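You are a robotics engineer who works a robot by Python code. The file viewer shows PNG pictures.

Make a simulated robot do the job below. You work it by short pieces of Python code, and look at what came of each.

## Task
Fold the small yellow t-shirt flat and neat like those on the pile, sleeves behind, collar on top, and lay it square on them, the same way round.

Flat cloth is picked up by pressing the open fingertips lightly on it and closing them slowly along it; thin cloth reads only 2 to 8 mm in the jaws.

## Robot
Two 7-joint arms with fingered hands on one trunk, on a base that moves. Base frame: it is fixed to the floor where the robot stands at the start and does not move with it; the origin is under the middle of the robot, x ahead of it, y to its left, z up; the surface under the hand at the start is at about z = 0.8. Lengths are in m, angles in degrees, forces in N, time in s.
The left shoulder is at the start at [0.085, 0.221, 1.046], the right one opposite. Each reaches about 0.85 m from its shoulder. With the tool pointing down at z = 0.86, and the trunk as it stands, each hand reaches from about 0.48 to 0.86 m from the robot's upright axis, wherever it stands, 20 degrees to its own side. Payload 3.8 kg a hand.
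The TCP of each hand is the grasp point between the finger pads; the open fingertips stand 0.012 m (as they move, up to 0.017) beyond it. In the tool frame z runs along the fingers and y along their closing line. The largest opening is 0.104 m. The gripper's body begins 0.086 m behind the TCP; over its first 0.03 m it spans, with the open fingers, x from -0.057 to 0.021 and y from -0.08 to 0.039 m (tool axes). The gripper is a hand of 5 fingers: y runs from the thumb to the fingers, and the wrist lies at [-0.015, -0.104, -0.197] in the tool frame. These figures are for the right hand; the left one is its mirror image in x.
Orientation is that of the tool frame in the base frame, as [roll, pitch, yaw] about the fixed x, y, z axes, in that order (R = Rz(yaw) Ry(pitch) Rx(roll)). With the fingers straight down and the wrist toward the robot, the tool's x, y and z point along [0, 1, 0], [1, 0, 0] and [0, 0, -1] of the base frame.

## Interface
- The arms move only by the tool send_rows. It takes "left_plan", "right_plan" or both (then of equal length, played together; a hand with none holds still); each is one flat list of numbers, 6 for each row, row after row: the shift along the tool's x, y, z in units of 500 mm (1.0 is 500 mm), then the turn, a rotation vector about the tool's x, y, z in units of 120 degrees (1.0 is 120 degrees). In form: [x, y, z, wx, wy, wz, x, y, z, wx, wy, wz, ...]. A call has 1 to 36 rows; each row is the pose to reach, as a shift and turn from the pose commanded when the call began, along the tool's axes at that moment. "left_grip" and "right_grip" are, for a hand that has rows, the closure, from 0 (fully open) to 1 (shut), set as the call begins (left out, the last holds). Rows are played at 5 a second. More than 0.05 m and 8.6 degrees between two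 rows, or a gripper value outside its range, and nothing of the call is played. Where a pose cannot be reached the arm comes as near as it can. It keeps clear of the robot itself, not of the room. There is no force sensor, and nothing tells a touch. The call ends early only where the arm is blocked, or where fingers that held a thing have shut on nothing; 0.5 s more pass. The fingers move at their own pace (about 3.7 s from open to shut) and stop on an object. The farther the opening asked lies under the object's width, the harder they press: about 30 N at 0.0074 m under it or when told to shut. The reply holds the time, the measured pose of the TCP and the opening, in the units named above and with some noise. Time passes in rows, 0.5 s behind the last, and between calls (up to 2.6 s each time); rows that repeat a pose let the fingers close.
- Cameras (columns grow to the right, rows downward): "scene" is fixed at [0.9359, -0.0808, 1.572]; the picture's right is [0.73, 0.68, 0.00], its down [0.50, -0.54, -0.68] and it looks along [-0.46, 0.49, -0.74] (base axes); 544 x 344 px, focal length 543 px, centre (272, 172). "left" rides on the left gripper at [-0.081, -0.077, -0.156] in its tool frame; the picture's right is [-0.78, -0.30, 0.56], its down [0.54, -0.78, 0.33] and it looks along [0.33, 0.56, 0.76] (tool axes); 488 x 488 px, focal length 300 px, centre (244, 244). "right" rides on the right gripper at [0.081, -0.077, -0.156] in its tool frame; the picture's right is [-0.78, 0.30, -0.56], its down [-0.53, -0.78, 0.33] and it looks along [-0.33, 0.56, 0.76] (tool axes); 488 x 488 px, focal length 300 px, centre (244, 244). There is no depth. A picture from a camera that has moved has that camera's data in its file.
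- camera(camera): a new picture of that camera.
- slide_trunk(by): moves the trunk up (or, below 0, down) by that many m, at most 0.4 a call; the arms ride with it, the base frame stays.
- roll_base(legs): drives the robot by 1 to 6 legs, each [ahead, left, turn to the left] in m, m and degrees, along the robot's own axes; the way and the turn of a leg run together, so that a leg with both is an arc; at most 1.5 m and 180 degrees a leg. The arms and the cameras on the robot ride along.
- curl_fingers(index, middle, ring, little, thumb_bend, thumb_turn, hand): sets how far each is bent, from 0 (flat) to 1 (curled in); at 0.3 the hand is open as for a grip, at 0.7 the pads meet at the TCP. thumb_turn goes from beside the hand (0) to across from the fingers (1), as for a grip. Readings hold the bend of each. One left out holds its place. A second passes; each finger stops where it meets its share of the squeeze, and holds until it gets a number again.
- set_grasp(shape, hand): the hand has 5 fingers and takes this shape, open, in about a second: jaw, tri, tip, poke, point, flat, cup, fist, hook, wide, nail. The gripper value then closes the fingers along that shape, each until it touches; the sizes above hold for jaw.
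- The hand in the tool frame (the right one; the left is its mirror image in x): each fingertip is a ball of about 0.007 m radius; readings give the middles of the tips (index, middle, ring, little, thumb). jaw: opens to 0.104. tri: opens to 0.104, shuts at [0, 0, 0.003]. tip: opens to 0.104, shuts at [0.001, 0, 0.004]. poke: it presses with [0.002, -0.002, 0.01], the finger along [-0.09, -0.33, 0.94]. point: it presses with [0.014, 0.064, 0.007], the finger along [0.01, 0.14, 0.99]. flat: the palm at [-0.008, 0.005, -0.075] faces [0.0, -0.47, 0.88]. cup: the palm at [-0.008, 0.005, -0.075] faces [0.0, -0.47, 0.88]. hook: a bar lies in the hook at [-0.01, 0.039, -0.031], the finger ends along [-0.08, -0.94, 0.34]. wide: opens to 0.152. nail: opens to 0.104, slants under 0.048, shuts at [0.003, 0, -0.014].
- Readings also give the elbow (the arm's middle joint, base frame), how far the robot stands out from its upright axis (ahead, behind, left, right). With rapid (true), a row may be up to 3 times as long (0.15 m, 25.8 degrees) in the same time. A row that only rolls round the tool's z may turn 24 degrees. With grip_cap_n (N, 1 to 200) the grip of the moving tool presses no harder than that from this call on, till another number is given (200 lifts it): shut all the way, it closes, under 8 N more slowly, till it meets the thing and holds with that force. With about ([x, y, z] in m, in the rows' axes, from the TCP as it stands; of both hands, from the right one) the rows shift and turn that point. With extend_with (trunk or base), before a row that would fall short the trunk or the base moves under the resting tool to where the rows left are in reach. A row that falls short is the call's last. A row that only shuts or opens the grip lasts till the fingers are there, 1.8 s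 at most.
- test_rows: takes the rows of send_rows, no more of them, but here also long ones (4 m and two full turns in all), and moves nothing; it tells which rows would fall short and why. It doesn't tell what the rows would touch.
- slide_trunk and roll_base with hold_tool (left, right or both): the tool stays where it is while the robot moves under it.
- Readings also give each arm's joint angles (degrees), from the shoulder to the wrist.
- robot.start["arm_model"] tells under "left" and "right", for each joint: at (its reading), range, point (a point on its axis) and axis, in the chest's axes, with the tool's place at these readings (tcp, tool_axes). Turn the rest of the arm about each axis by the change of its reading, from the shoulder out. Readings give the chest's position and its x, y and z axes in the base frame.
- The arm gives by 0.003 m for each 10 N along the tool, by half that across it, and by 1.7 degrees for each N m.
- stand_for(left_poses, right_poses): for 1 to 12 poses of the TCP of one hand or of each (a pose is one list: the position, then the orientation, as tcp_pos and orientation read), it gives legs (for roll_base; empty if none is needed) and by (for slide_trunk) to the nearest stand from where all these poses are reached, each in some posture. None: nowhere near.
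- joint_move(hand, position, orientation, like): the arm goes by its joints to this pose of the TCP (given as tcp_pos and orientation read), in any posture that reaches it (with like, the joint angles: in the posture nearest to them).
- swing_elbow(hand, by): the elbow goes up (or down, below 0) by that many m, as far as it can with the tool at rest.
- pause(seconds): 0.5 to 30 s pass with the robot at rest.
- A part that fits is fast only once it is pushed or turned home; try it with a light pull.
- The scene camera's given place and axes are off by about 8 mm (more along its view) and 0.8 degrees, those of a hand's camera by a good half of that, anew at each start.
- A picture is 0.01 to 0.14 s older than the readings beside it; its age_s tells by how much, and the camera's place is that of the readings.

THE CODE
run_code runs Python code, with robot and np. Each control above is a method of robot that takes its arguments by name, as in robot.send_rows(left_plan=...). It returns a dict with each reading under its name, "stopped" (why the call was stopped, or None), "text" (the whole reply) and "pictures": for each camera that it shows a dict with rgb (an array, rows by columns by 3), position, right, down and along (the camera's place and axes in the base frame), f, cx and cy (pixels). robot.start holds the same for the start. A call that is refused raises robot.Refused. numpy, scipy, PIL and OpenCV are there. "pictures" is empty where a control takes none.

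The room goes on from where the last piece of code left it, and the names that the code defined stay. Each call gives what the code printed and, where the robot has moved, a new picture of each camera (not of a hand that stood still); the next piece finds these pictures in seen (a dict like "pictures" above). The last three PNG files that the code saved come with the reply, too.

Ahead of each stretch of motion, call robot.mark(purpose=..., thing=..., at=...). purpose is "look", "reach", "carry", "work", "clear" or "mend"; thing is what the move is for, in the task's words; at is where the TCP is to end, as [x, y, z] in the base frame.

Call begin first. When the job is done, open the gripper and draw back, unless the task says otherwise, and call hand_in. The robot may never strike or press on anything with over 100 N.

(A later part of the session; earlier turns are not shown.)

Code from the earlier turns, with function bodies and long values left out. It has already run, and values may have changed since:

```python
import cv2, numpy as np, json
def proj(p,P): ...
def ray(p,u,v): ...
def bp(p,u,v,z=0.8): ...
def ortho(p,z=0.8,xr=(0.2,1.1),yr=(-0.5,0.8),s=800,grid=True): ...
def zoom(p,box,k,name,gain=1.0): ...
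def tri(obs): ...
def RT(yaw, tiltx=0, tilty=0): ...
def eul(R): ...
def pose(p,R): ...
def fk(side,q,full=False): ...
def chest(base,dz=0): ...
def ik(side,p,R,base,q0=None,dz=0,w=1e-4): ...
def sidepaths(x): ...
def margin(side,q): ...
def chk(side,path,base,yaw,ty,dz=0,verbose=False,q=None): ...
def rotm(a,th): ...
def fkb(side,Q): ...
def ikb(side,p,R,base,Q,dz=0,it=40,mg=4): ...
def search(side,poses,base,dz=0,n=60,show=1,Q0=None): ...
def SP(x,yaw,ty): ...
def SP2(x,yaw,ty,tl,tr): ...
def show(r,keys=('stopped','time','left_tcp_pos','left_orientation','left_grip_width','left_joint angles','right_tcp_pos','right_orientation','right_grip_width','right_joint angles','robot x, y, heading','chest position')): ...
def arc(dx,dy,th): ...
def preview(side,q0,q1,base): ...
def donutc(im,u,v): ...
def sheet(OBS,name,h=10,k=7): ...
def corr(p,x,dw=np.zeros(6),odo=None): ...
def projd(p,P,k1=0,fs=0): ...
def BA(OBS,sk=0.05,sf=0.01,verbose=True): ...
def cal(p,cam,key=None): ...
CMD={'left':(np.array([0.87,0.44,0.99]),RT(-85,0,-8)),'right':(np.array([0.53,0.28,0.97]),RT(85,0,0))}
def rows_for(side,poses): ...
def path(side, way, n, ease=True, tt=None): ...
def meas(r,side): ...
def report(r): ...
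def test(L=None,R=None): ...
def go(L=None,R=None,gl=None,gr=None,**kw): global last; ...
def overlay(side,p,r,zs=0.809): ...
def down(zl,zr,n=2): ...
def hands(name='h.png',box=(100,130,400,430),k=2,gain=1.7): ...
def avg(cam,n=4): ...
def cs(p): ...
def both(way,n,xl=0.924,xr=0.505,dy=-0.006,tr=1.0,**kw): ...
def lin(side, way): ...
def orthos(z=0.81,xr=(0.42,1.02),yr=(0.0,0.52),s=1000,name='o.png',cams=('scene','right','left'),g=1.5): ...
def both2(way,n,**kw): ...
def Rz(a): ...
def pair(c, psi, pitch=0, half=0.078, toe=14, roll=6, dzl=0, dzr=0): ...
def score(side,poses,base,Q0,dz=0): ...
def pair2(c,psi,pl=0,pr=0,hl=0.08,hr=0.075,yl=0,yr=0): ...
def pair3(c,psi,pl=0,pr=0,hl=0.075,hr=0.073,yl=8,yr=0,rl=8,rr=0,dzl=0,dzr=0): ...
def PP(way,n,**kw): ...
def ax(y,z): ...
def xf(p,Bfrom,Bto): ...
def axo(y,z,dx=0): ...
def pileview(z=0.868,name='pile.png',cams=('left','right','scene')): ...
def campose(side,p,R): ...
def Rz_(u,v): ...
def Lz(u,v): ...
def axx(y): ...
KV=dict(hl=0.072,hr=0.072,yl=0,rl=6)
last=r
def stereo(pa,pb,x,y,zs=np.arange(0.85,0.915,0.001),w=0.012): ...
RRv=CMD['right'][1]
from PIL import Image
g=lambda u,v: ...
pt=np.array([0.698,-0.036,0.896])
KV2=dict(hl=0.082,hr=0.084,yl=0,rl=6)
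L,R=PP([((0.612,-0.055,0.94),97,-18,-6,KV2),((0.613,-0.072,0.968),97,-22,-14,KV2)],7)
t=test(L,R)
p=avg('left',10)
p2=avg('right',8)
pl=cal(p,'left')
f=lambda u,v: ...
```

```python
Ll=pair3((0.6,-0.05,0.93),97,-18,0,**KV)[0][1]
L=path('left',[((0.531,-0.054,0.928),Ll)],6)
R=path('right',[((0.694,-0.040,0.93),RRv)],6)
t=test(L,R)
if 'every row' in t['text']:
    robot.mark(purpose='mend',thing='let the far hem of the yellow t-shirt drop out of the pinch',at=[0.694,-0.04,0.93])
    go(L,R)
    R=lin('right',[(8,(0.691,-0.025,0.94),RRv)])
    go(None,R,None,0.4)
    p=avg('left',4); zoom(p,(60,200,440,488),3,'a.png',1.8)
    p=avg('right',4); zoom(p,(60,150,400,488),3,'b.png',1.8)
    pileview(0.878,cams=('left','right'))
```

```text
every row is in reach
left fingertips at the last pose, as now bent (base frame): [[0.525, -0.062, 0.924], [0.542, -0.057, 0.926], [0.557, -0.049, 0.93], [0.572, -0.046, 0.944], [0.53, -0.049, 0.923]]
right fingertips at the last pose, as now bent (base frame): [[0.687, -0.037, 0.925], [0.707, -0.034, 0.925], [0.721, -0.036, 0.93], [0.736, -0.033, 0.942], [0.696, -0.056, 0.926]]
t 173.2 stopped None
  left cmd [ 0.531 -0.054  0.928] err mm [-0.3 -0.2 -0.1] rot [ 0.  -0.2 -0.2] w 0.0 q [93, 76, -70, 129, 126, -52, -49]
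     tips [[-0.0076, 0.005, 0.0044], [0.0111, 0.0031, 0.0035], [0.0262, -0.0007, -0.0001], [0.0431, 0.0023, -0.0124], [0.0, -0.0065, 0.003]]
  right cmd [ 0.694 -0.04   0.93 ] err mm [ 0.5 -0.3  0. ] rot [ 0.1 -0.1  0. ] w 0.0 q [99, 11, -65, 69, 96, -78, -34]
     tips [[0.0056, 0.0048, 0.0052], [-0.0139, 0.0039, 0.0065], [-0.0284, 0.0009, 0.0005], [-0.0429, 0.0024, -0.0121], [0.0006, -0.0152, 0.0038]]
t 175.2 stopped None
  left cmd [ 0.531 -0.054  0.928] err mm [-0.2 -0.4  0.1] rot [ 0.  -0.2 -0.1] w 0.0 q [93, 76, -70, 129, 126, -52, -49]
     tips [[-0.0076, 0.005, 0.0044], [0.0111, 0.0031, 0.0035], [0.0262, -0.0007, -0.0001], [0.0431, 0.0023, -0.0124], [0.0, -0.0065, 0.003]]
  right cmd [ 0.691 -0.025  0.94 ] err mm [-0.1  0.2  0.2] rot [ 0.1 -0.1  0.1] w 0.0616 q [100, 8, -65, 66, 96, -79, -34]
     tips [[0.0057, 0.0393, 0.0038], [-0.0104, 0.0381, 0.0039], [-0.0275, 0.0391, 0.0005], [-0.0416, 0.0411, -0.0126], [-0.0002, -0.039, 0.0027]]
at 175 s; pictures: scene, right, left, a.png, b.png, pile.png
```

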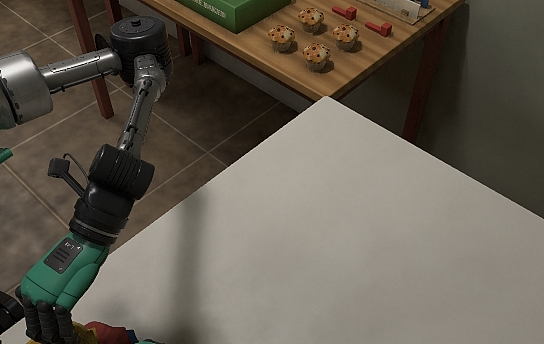

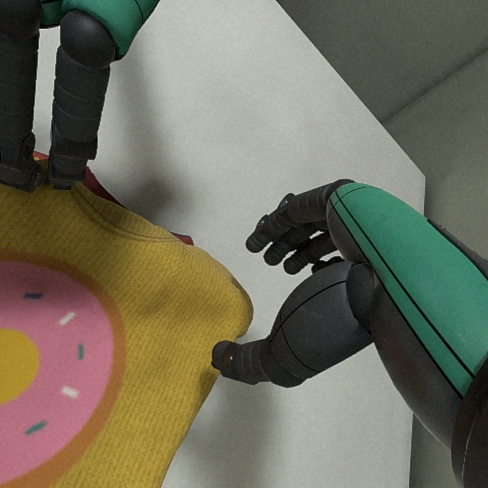

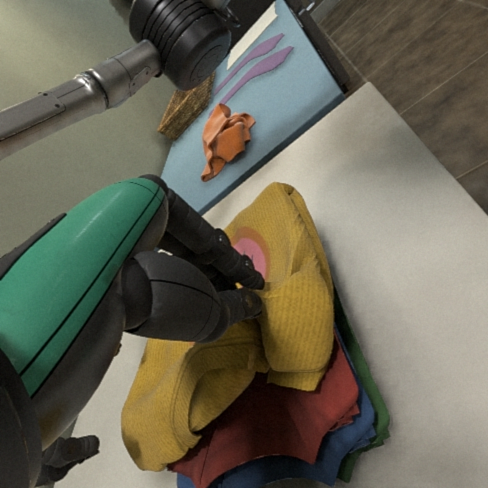

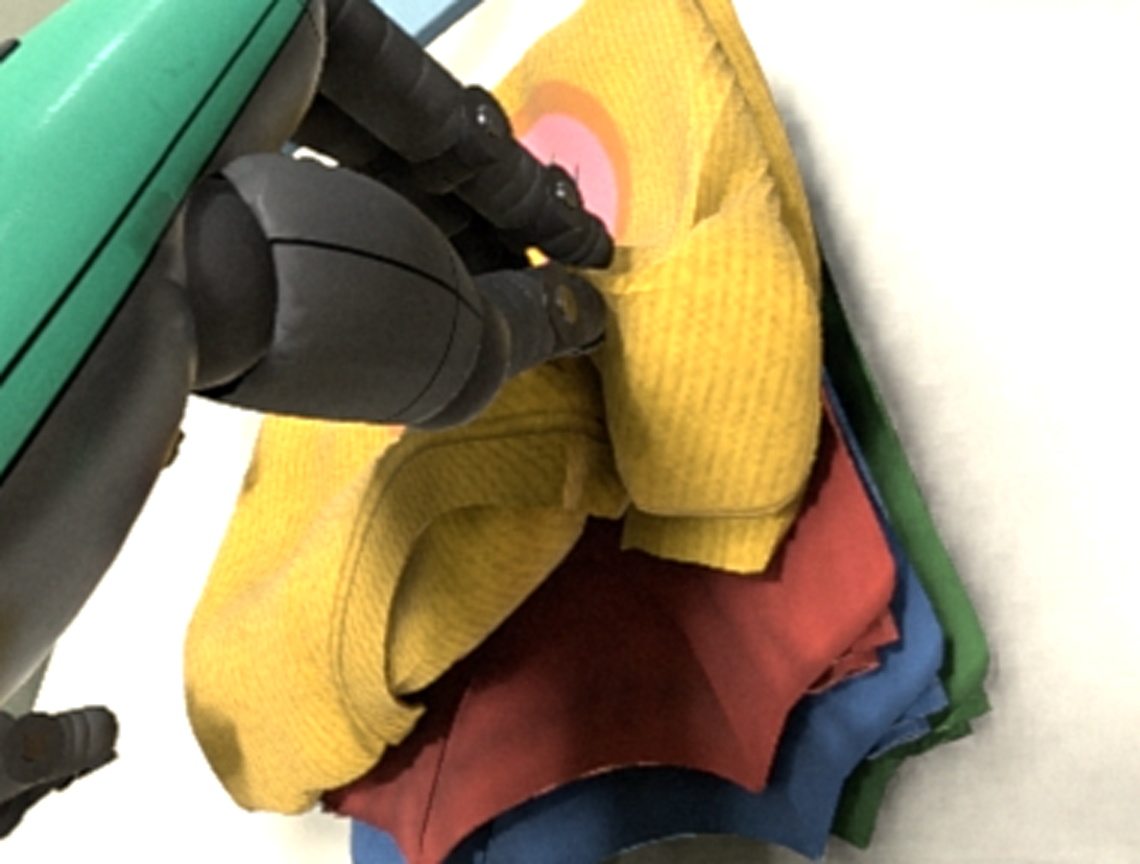

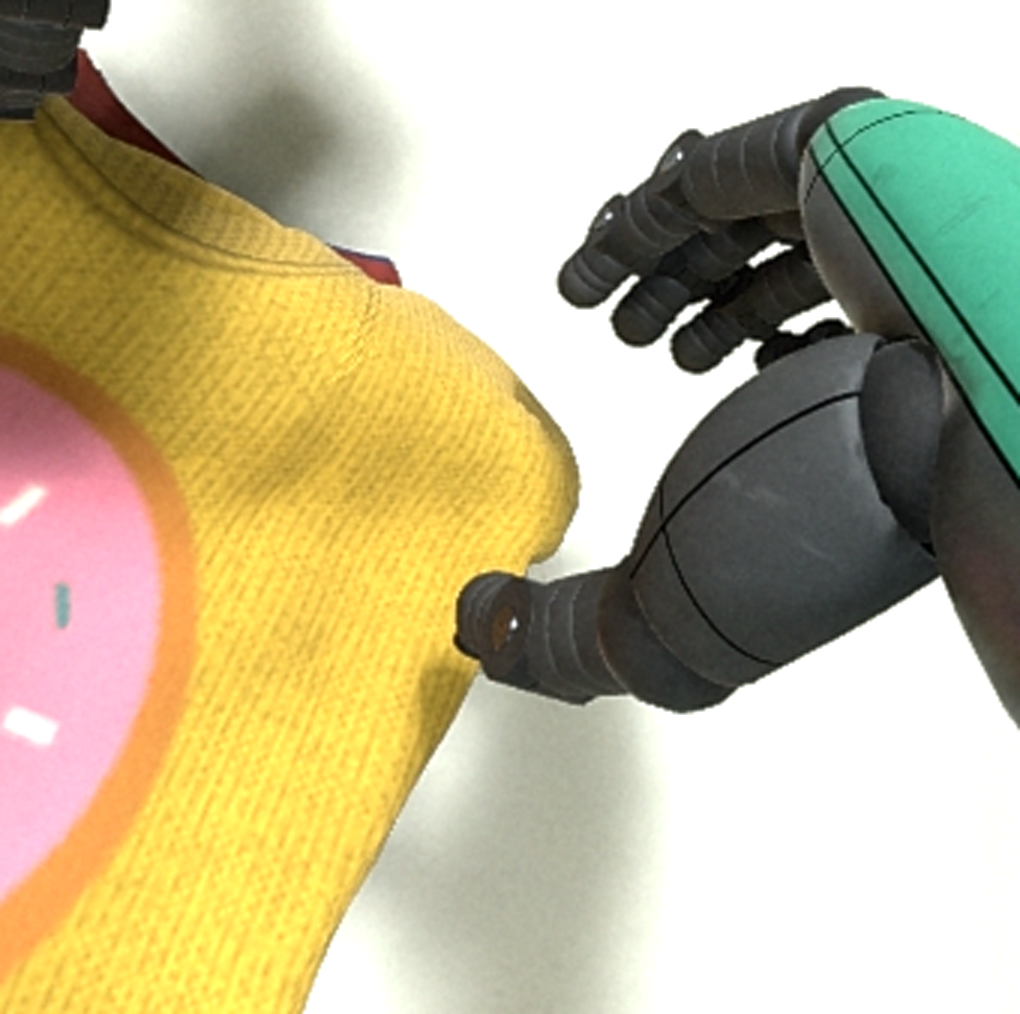

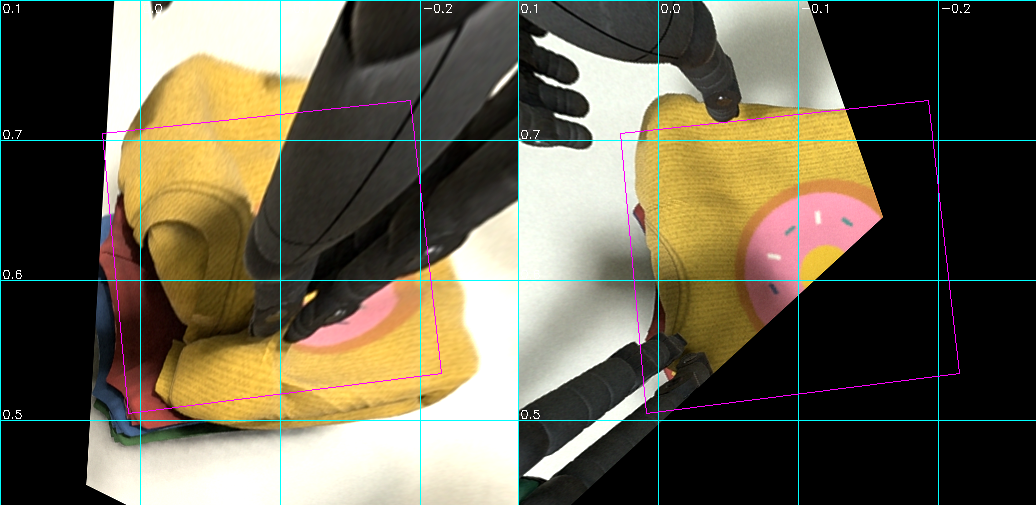

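```python
print(CMD['left'][0],CMD['right'][0],last['time'])
pr=cal(avg('right',6),'right'); pl=cal(avg('left',6),'left')
f=lambda u,v:(60+u/3,200+v/3); g=lambda u,v:(60+u/3,150+v/3)
print('red tip',tri([(pl,*f(420,866)),(pr,*g(395,262))]))
print('collar seam',tri([(pl,*f(365,755)),(pr,*g(372,280))]))
print('collar tip',tri([(pl,*f(392,690)),(pr,*g(300,232))]))
print('corner',tri([(pl,*f(186,670)),(pr,*g(575,490))]))
print('edge',tri([(pl,*f(245,485)),(pr,*g(430,755))]))
ims=[]
for z in (0.875,0.885,0.895):
    a=ortho(pl,z,(0.58,0.78),(-0.12,0.05),2000); b=ortho(pr,z,(0.58,0.78),(-0.12,0.05),2000)
    ims.append(np.vstack([a*1.8,b*1.6]))
Image.fromarray(np.clip(np.hstack(ims),0,255).astype(np.uint8)).save('o.png')
```

```text
[ 0.531 -0.054  0.928] [ 0.691 -0.025  0.94 ] 175.2
red tip (array([0.6516, 0.0291, 0.8548]), [array([-4. ,  4.5]), array([-4. ,  1.4])])
collar seam (array([0.6471, 0.0076, 0.8779]), [array([-2.1,  2.2]), array([-2.3,  0.8])])
collar tip (array([ 0.624 , -0.0014,  0.8894]), [array([-2.3,  2.5]), array([-2.8,  0.9])])
corner (array([ 0.717 , -0.0178,  0.8992]), [array([-4.3,  3.3]), array([-4.9,  2.1])])
edge (array([ 0.7203, -0.0819,  0.8891]), [array([ 0.9, -0.9]), array([ 1.6, -0.8])])
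at 175 s; pictures: o.png
```

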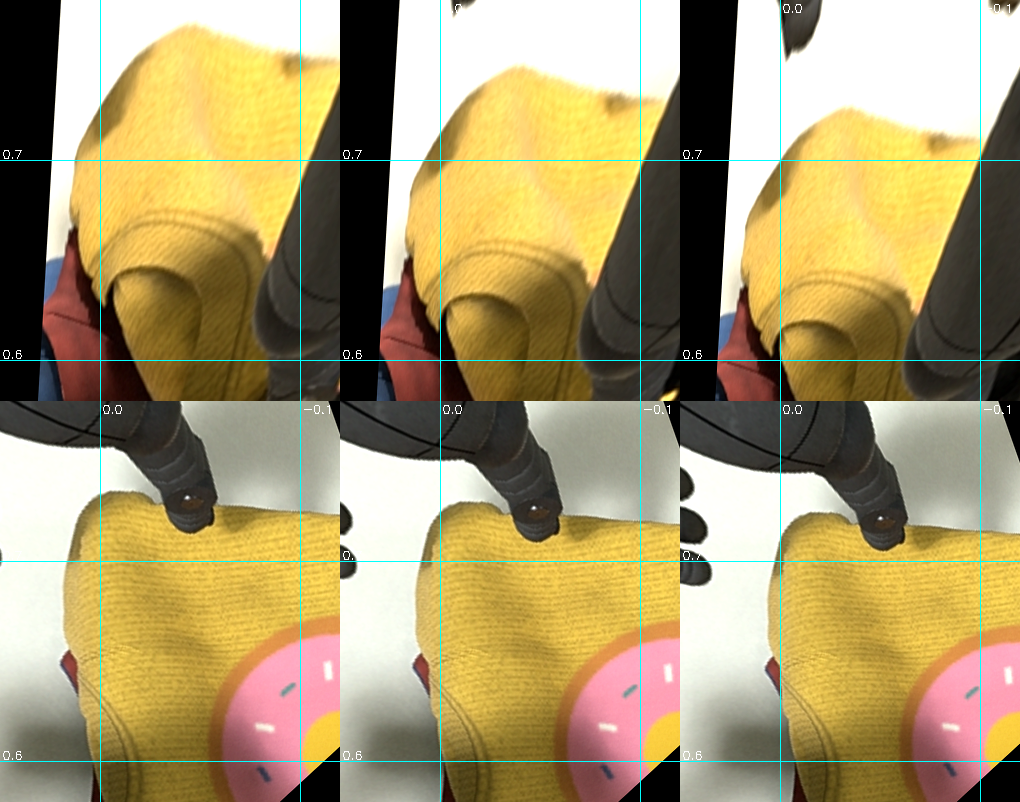

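```python
pt=np.array([0.682,-0.034,0.898])
R=path('right',[((0.684,-0.032,0.915),RRv),(pt,RRv)],7)
t=test(None,R)
if 'every row' in t['text']:
    robot.mark(purpose='mend',thing='pinch only the top layer at the far shoulder of the yellow t-shirt',at=list(pt))
    go(None,R,None,0.66)
    p=avg('left',4); zoom(p,(60,300,300,488),4,'a.png',1.8)
    p=avg('right',4); zoom(p,(130,190,330,400),4,'b.png',1.8)
```

```text
every row is in reach
right fingertips at the last pose, as now bent (base frame): [[0.671, 0.004, 0.894], [0.688, 0.005, 0.894], [0.704, 0.008, 0.898], [0.718, 0.012, 0.91], [0.686, -0.073, 0.895]]
t 177.0 stopped None
  left cmd [ 0.531 -0.054  0.928] err mm [-0.2 -0.4  0. ] rot [ 0.  -0.2 -0.1] w 0.0 q [93, 76, -70, 129, 126, -52, -49]
     tips [[-0.0076, 0.005, 0.0044], [0.0111, 0.0031, 0.0035], [0.0262, -0.0007, -0.0001], [0.0431, 0.0023, -0.0124], [0.0, -0.0065, 0.003]]
  right cmd [ 0.682 -0.034  0.898] err mm [-0.6 -0.2 -0.1] rot [ 0.1 -0.1  0. ] w 0.0353 q [96, 12, -68, 73, 95, -75, -33]
     tips [[0.0063, 0.0256, 0.0045], [-0.0109, 0.0248, 0.0043], [-0.0268, 0.0248, 0.0004], [-0.0421, 0.0268, -0.0116], [0.0001, -0.0257, 0.0028]]
at 177 s; pictures: scene, right, a.png, b.png
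```

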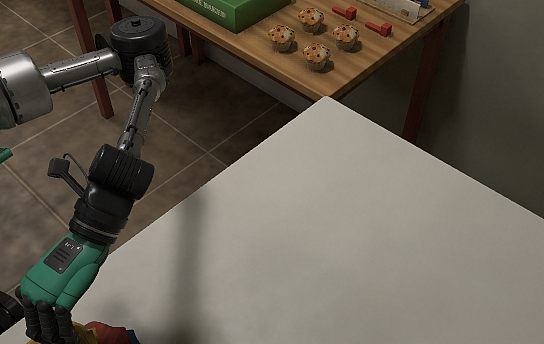

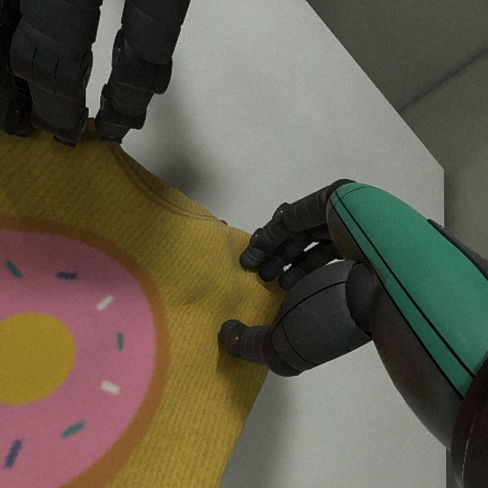

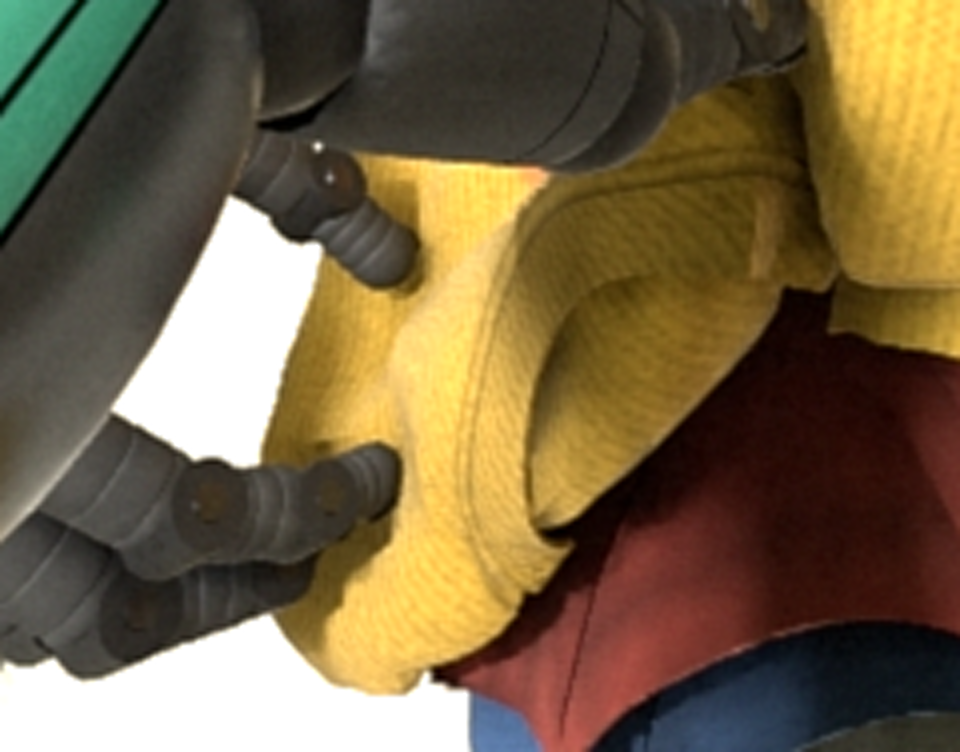

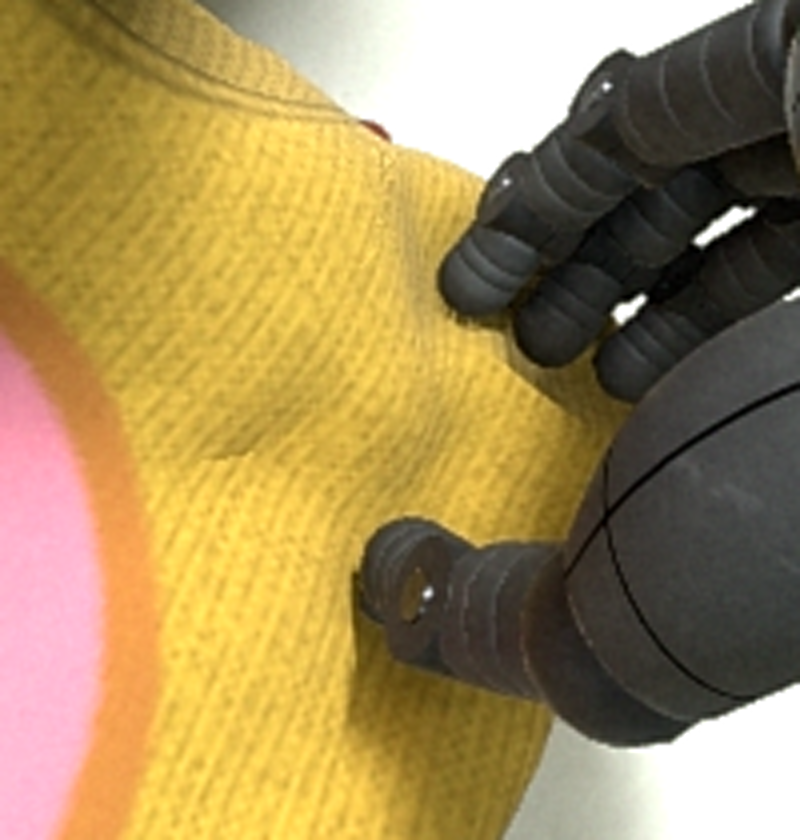

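```python
R=lin('right',[(4,pt+[0,0,-0.002],RRv),(4,pt+[0,0,-0.001],RRv)])
go(None,R,None,1.0)
p=avg('left',4); zoom(p,(60,300,300,488),4,'a.png',1.8)
p=avg('right',4); zoom(p,(130,190,330,400),4,'b.png',1.8)
```

```text
t 180.5 stopped None
  left cmd [ 0.531 -0.054  0.928] err mm [-0.2 -0.5  0.1] rot [ 0.  -0.2 -0.2] w 0.0 q [93, 76, -70, 129, 126, -52, -49]
     tips [[-0.0076, 0.005, 0.0044], [0.0111, 0.0031, 0.0035], [0.0262, -0.0007, -0.0001], [0.0431, 0.0023, -0.0124], [0.0, -0.0065, 0.003]]
  right cmd [ 0.682 -0.034  0.897] err mm [-0.4 -0.1 -0.1] rot [ 0.1 -0.1  0. ] w 0.0 q [96, 12, -68, 73, 94, -75, -33]
     tips [[0.0067, 0.003, 0.0034], [-0.0126, 0.0008, 0.0053], [-0.0268, 0.0002, 0.0012], [-0.0417, 0.0018, -0.012], [-0.001, -0.0065, 0.003]]
at 184 s; pictures: scene, right, a.png, b.png
```

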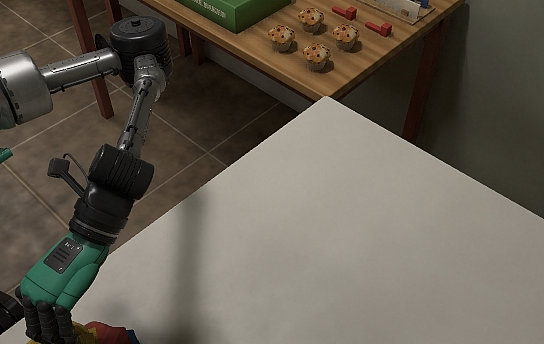

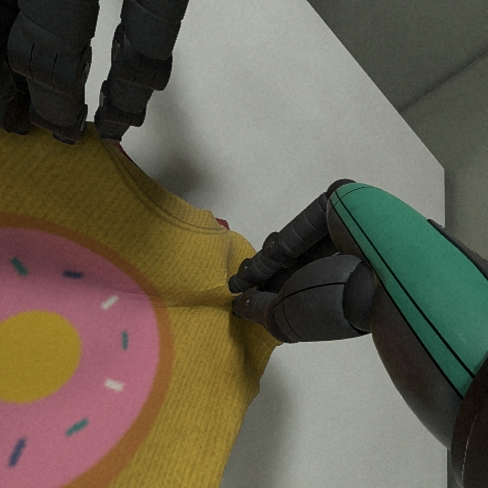

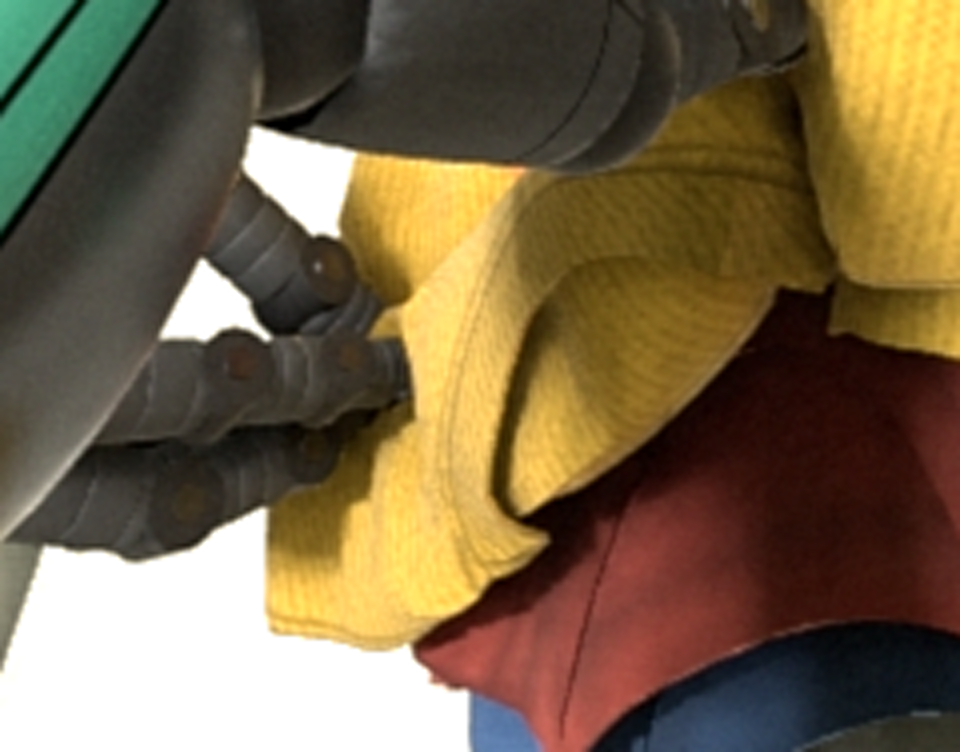

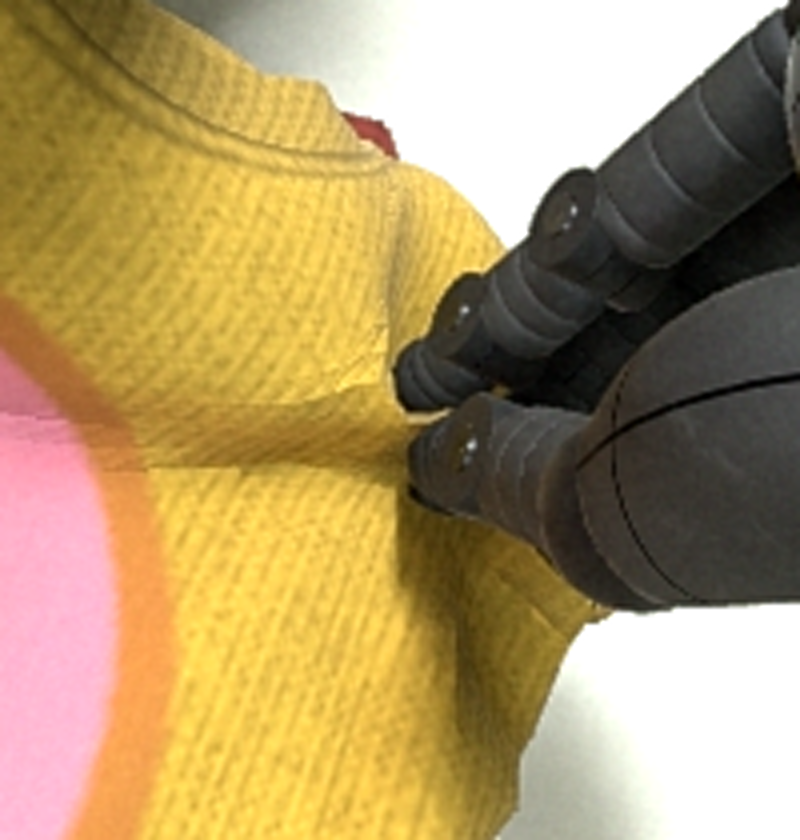

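```python
KV2=dict(hl=0.075,hr=0.076,yl=0,rl=6)
L,R=PP([((0.606,-0.052,0.94),97,-18,-6,KV2),((0.608,-0.074,0.975),97,-22,-14,KV2)],7)
t=test(L,R)
if 'every row' in t['text']:
    robot.mark(purpose='mend',thing='turn back the top half of the yellow t-shirt to tuck its sleeves in',at=[0.608,-0.074,0.975])
    go(L,R)
    p=avg('left',4); zoom(p,(60,200,440,488),3,'a.png',1.8)
```

```text
every row is in reach
left fingertips at the last pose, as now bent (base frame): [[0.528, -0.091, 0.972], [0.545, -0.086, 0.974], [0.56, -0.078, 0.977], [0.574, -0.074, 0.991], [0.533, -0.078, 0.97]]
right fingertips at the last pose, as now bent (base frame): [[0.676, -0.064, 0.971], [0.695, -0.063, 0.97], [0.71, -0.062, 0.974], [0.724, -0.055, 0.986], [0.685, -0.071, 0.974]]
t 185.3 stopped None
  left cmd [ 0.5336 -0.0831  0.975 ] err mm [-0.5 -0.1  0.1] rot [ 0. -0.  0.] w 0.0 q [99, 72, -70, 128, 129, -51, -43]
     tips [[-0.0076, 0.005, 0.0044], [0.0111, 0.0031, 0.0035], [0.0262, -0.0007, -0.0001], [0.0431, 0.0023, -0.0124], [0.0, -0.0065, 0.003]]
  right cmd [ 0.6834 -0.0647  0.975 ] err mm [-1.1  0.   0.7] rot [ 0.  -0.1  0. ] w 0.0 q [109, 7, -68, 64, 95, -92, -30]
     tips [[0.0067, 0.003, 0.0034], [-0.0125, 0.002, 0.0062], [-0.0268, 0.0002, 0.0012], [-0.0417, 0.0018, -0.012], [-0.001, -0.0065, 0.003]]
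at 185 s; pictures: scene, right, left, a.png
```

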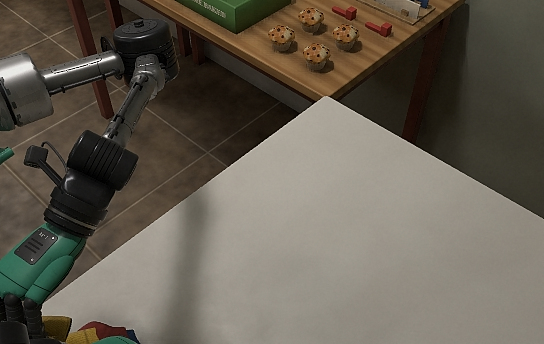

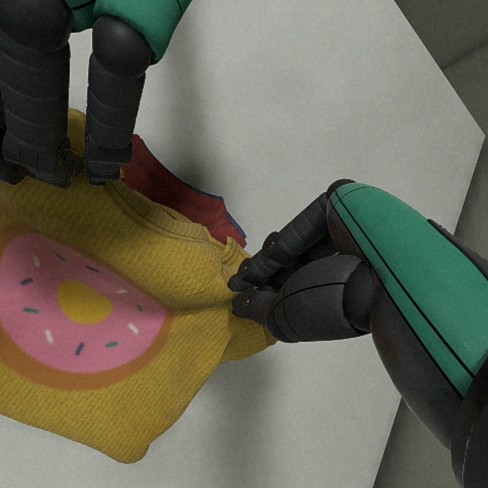

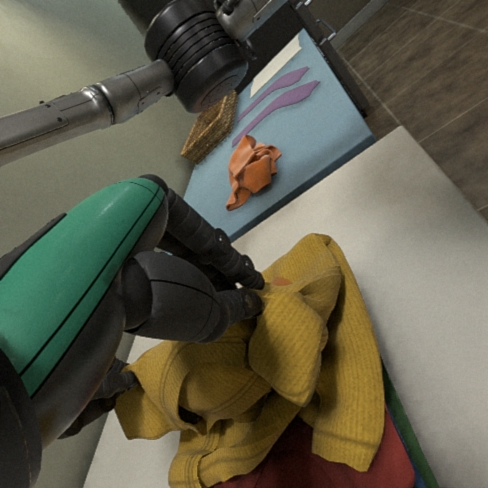

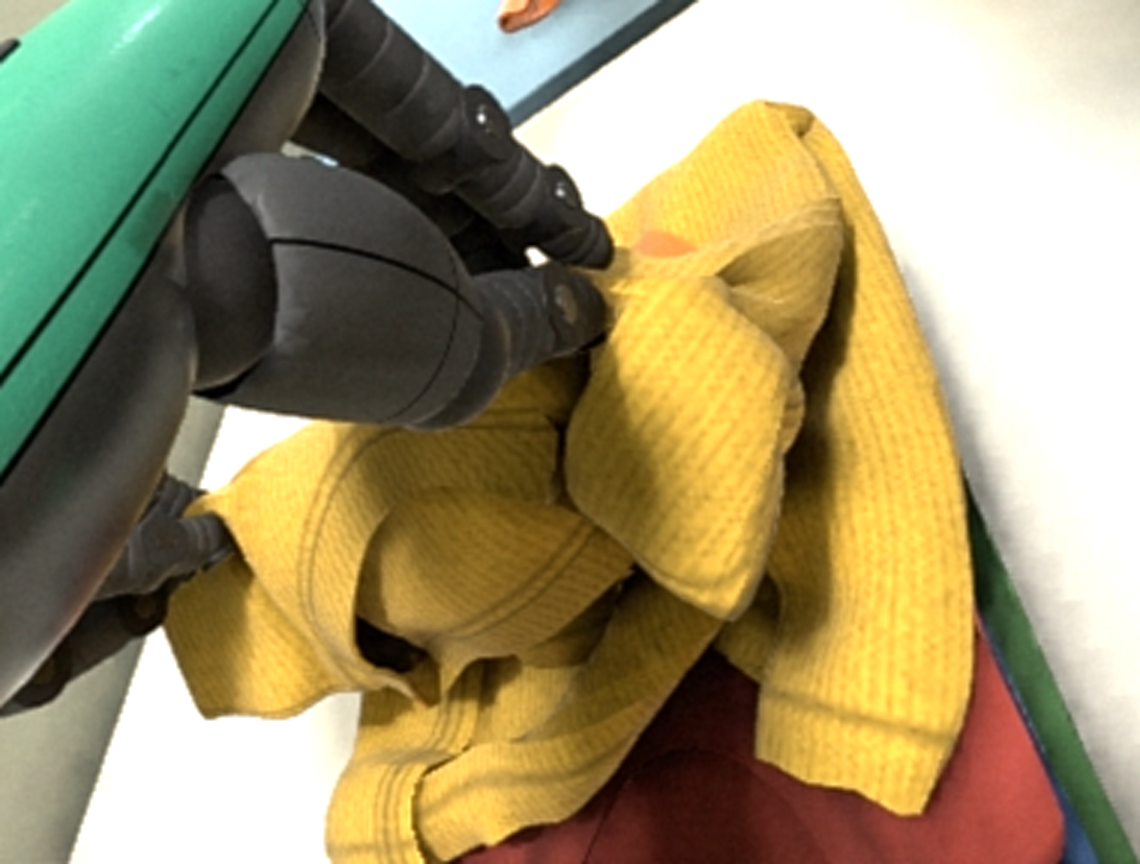

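```python
L,R=PP([((axx(-0.14),-0.14,1.012),97,-16,-8,KV2),((axx(-0.215),-0.215,1.028),97,-10,0,KV2),((axx(-0.29),-0.29,1.005),97,-4,8,KV2)],12)
t=test(L,R)
if 'every row' in t['text']:
    go(L,R)
    p=avg('left',4); zoom(p,(60,160,460,488),3,'a.png',1.8)
```

```text
every row is in reach
left fingertips at the last pose, as now bent (base frame): [[0.558, -0.306, 0.999], [0.575, -0.301, 1.002], [0.59, -0.295, 1.008], [0.605, -0.295, 1.021], [0.563, -0.293, 1.001]]
right fingertips at the last pose, as now bent (base frame): [[0.706, -0.278, 1.002], [0.725, -0.277, 1.001], [0.74, -0.277, 1.004], [0.755, -0.275, 1.017], [0.715, -0.286, 1.001]]
t 188.5 stopped None
  left cmd [ 0.5639 -0.2991  1.005 ] err mm [-0.3 -0.3 -0.1] rot [-0.  -0.2 -0.2] w 0.0 q [123, 19, -82, 103, 106, -58, -5]
     tips [[-0.0076, 0.005, 0.0044], [0.0111, 0.0031, 0.0035], [0.0262, -0.0007, -0.0001], [0.0431, 0.0023, -0.0124], [0.0, -0.0065, 0.003]]
  right cmd [ 0.7138 -0.2807  1.005 ] err mm [ 0.   0.2 -0.6] rot [-0.1  0.3  0.1] w 0.0 q [96, 44, -50, 81, 113, -92, -47]
     tips [[0.0067, 0.003, 0.0034], [-0.0125, 0.002, 0.0062], [-0.0268, 0.0002, 0.0012], [-0.0417, 0.0018, -0.012], [-0.001, -0.0065, 0.003]]
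at 189 s; pictures: scene, right, left, a.png
```

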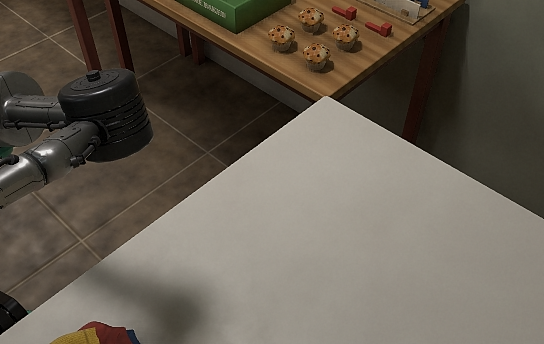

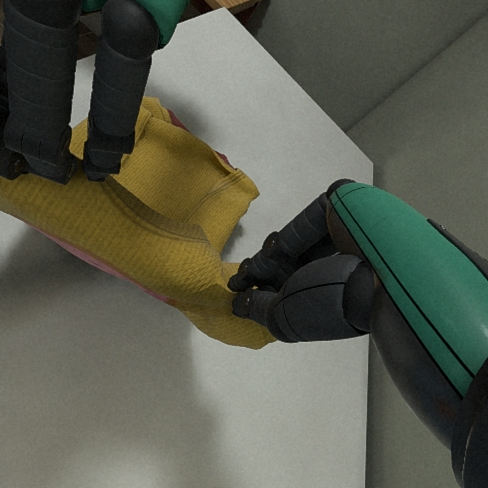

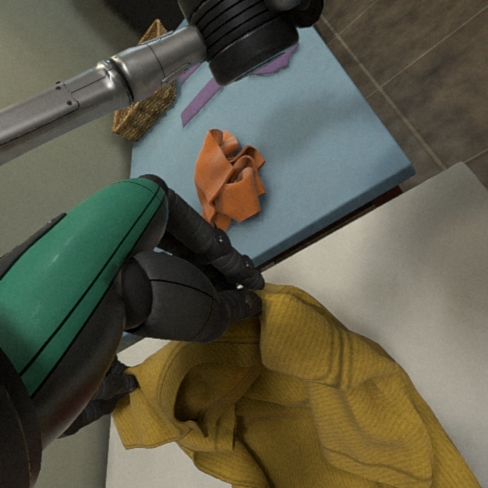

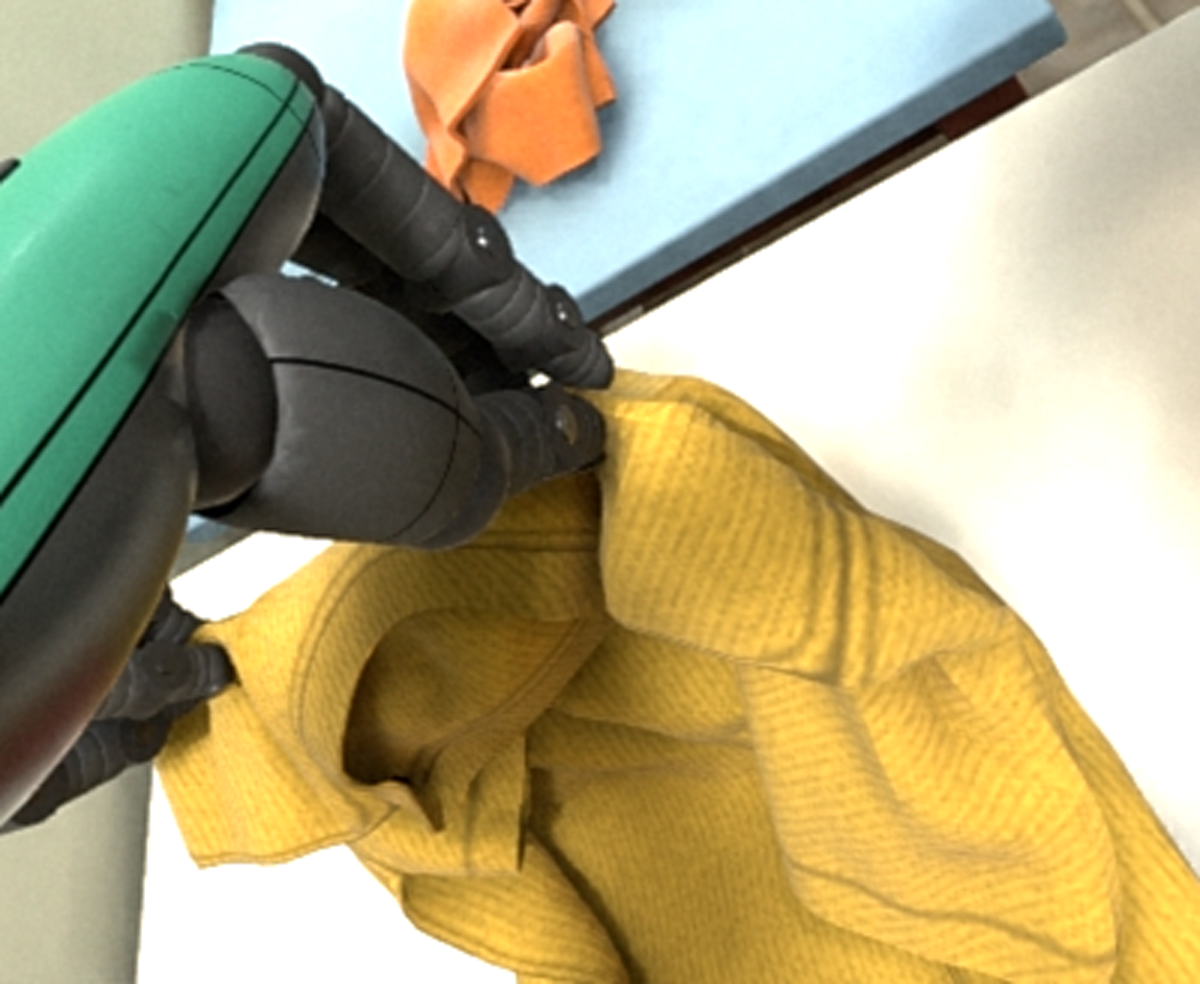

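```python
L,R=PP([((axx(-0.35),-0.35,0.935),97,5,14,KV2),((axx(-0.375),-0.375,0.87),97,10,18,KV2),((axx(-0.38),-0.38,0.838),97,12,20,KV2)],10)
t=test(L,R)
if 'every row' in t['text']:
    go(L,R)
    p=avg('left',4); zoom(p,(60,160,488,488),3,'a.png',1.8)
```

```text
every row is in reach
left fingertips at the last pose, as now bent (base frame): [[0.568, -0.394, 0.831], [0.585, -0.39, 0.834], [0.6, -0.386, 0.841], [0.616, -0.39, 0.853], [0.573, -0.382, 0.836]]
right fingertips at the last pose, as now bent (base frame): [[0.716, -0.367, 0.836], [0.735, -0.366, 0.834], [0.751, -0.367, 0.837], [0.766, -0.368, 0.85], [0.725, -0.375, 0.833]]
t 191.5 stopped None
  left cmd [ 0.5741 -0.3891  0.838 ] err mm [-0.4 -0.4 -0.6] rot [-0.1 -0.1 -0.3] w 0.0 q [110, -9, -93, 81, 90, -62, -2]
     tips [[-0.0076, 0.005, 0.0044], [0.0111, 0.0031, 0.0035], [0.0262, -0.0007, -0.0001], [0.0431, 0.0023, -0.0124], [0.0, -0.0065, 0.003]]
  right cmd [ 0.724  -0.3707  0.838 ] err mm [-0.5 -0.4 -0.4] rot [0.1 0.1 0.1] w 0.0 q [70, 56, -47, 77, 124, -83, -77]
     tips [[0.0067, 0.003, 0.0034], [-0.012, 0.0017, 0.0048], [-0.0268, 0.0002, 0.0012], [-0.0417, 0.0018, -0.012], [-0.001, -0.0065, 0.003]]
at 192 s; pictures: scene, right, left, a.png
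```

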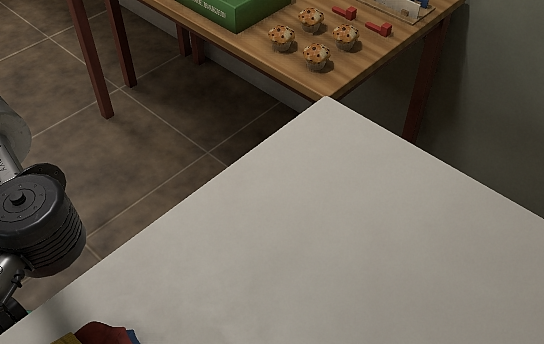

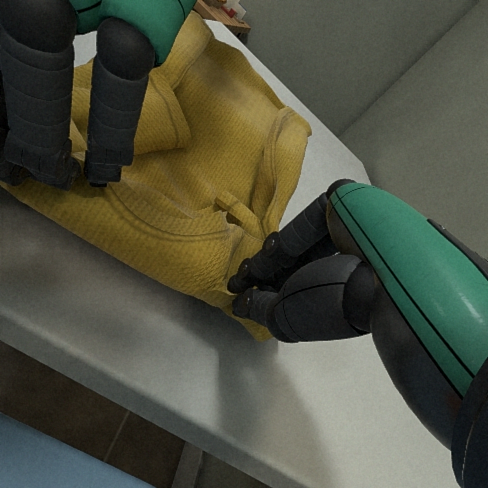

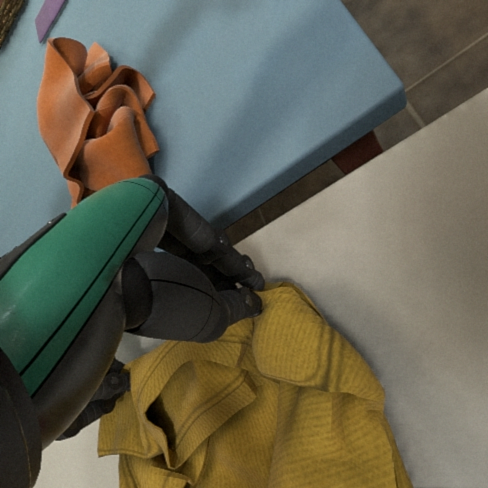

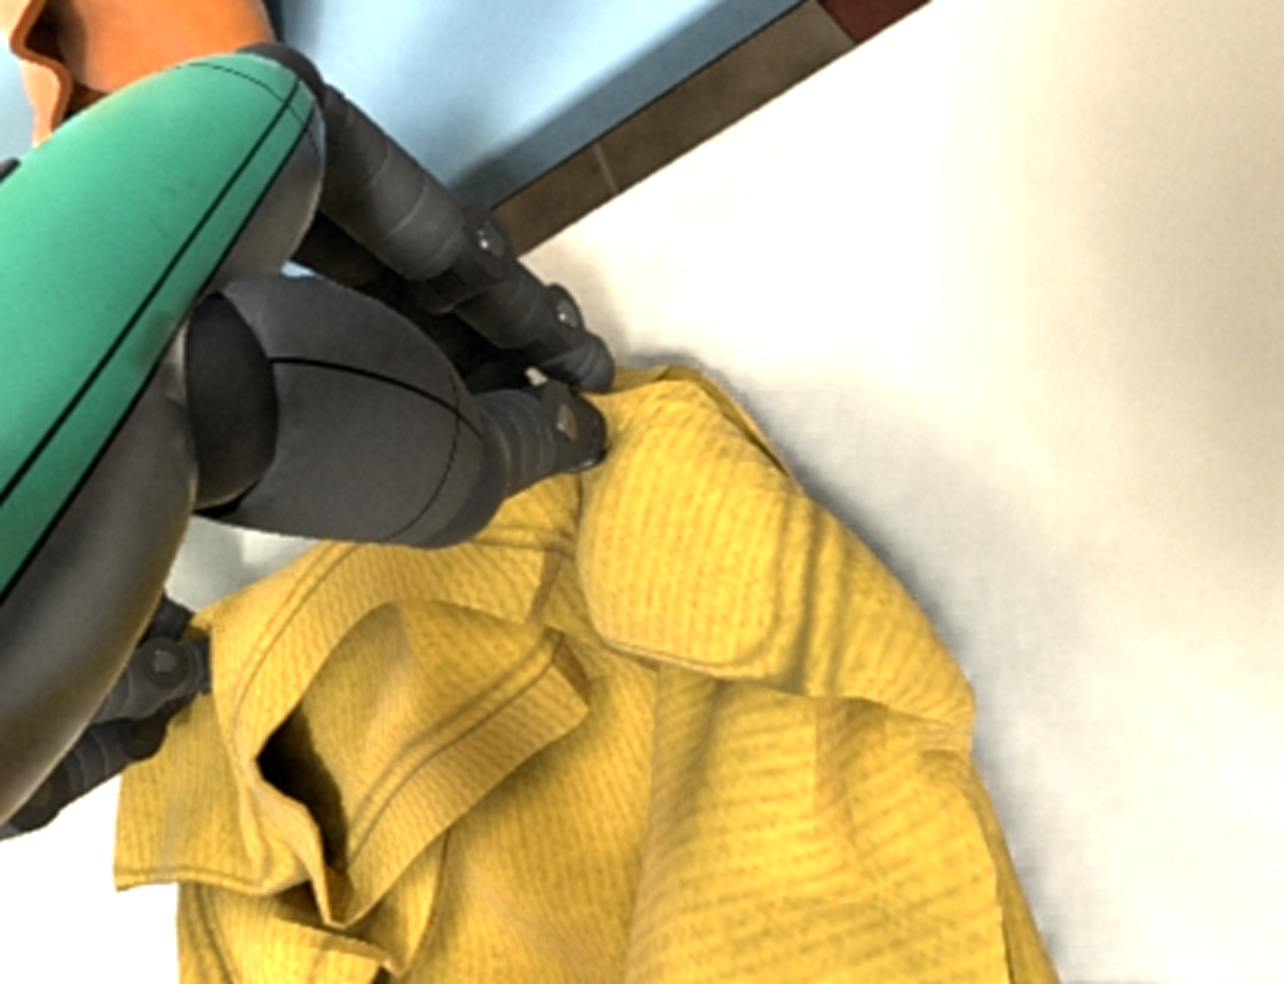

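```python
pR=avg('right',8); zoom(pR,(40,0,340,350),3.5,'b.png',1.9)
pr=cal(pR,'right'); pl=cal(avg('left',6),'left')
ims=[ortho(pl,0.825,(0.46,0.82),(-0.46,0.05),1500)*1.8,ortho(pr,0.835,(0.46,0.82),(-0.46,0.05),1500)*1.8]
Image.fromarray(np.clip(np.vstack(ims),0,255).astype(np.uint8)).save('o.png')
```

```text
at 192 s; pictures: b.png, o.png
```

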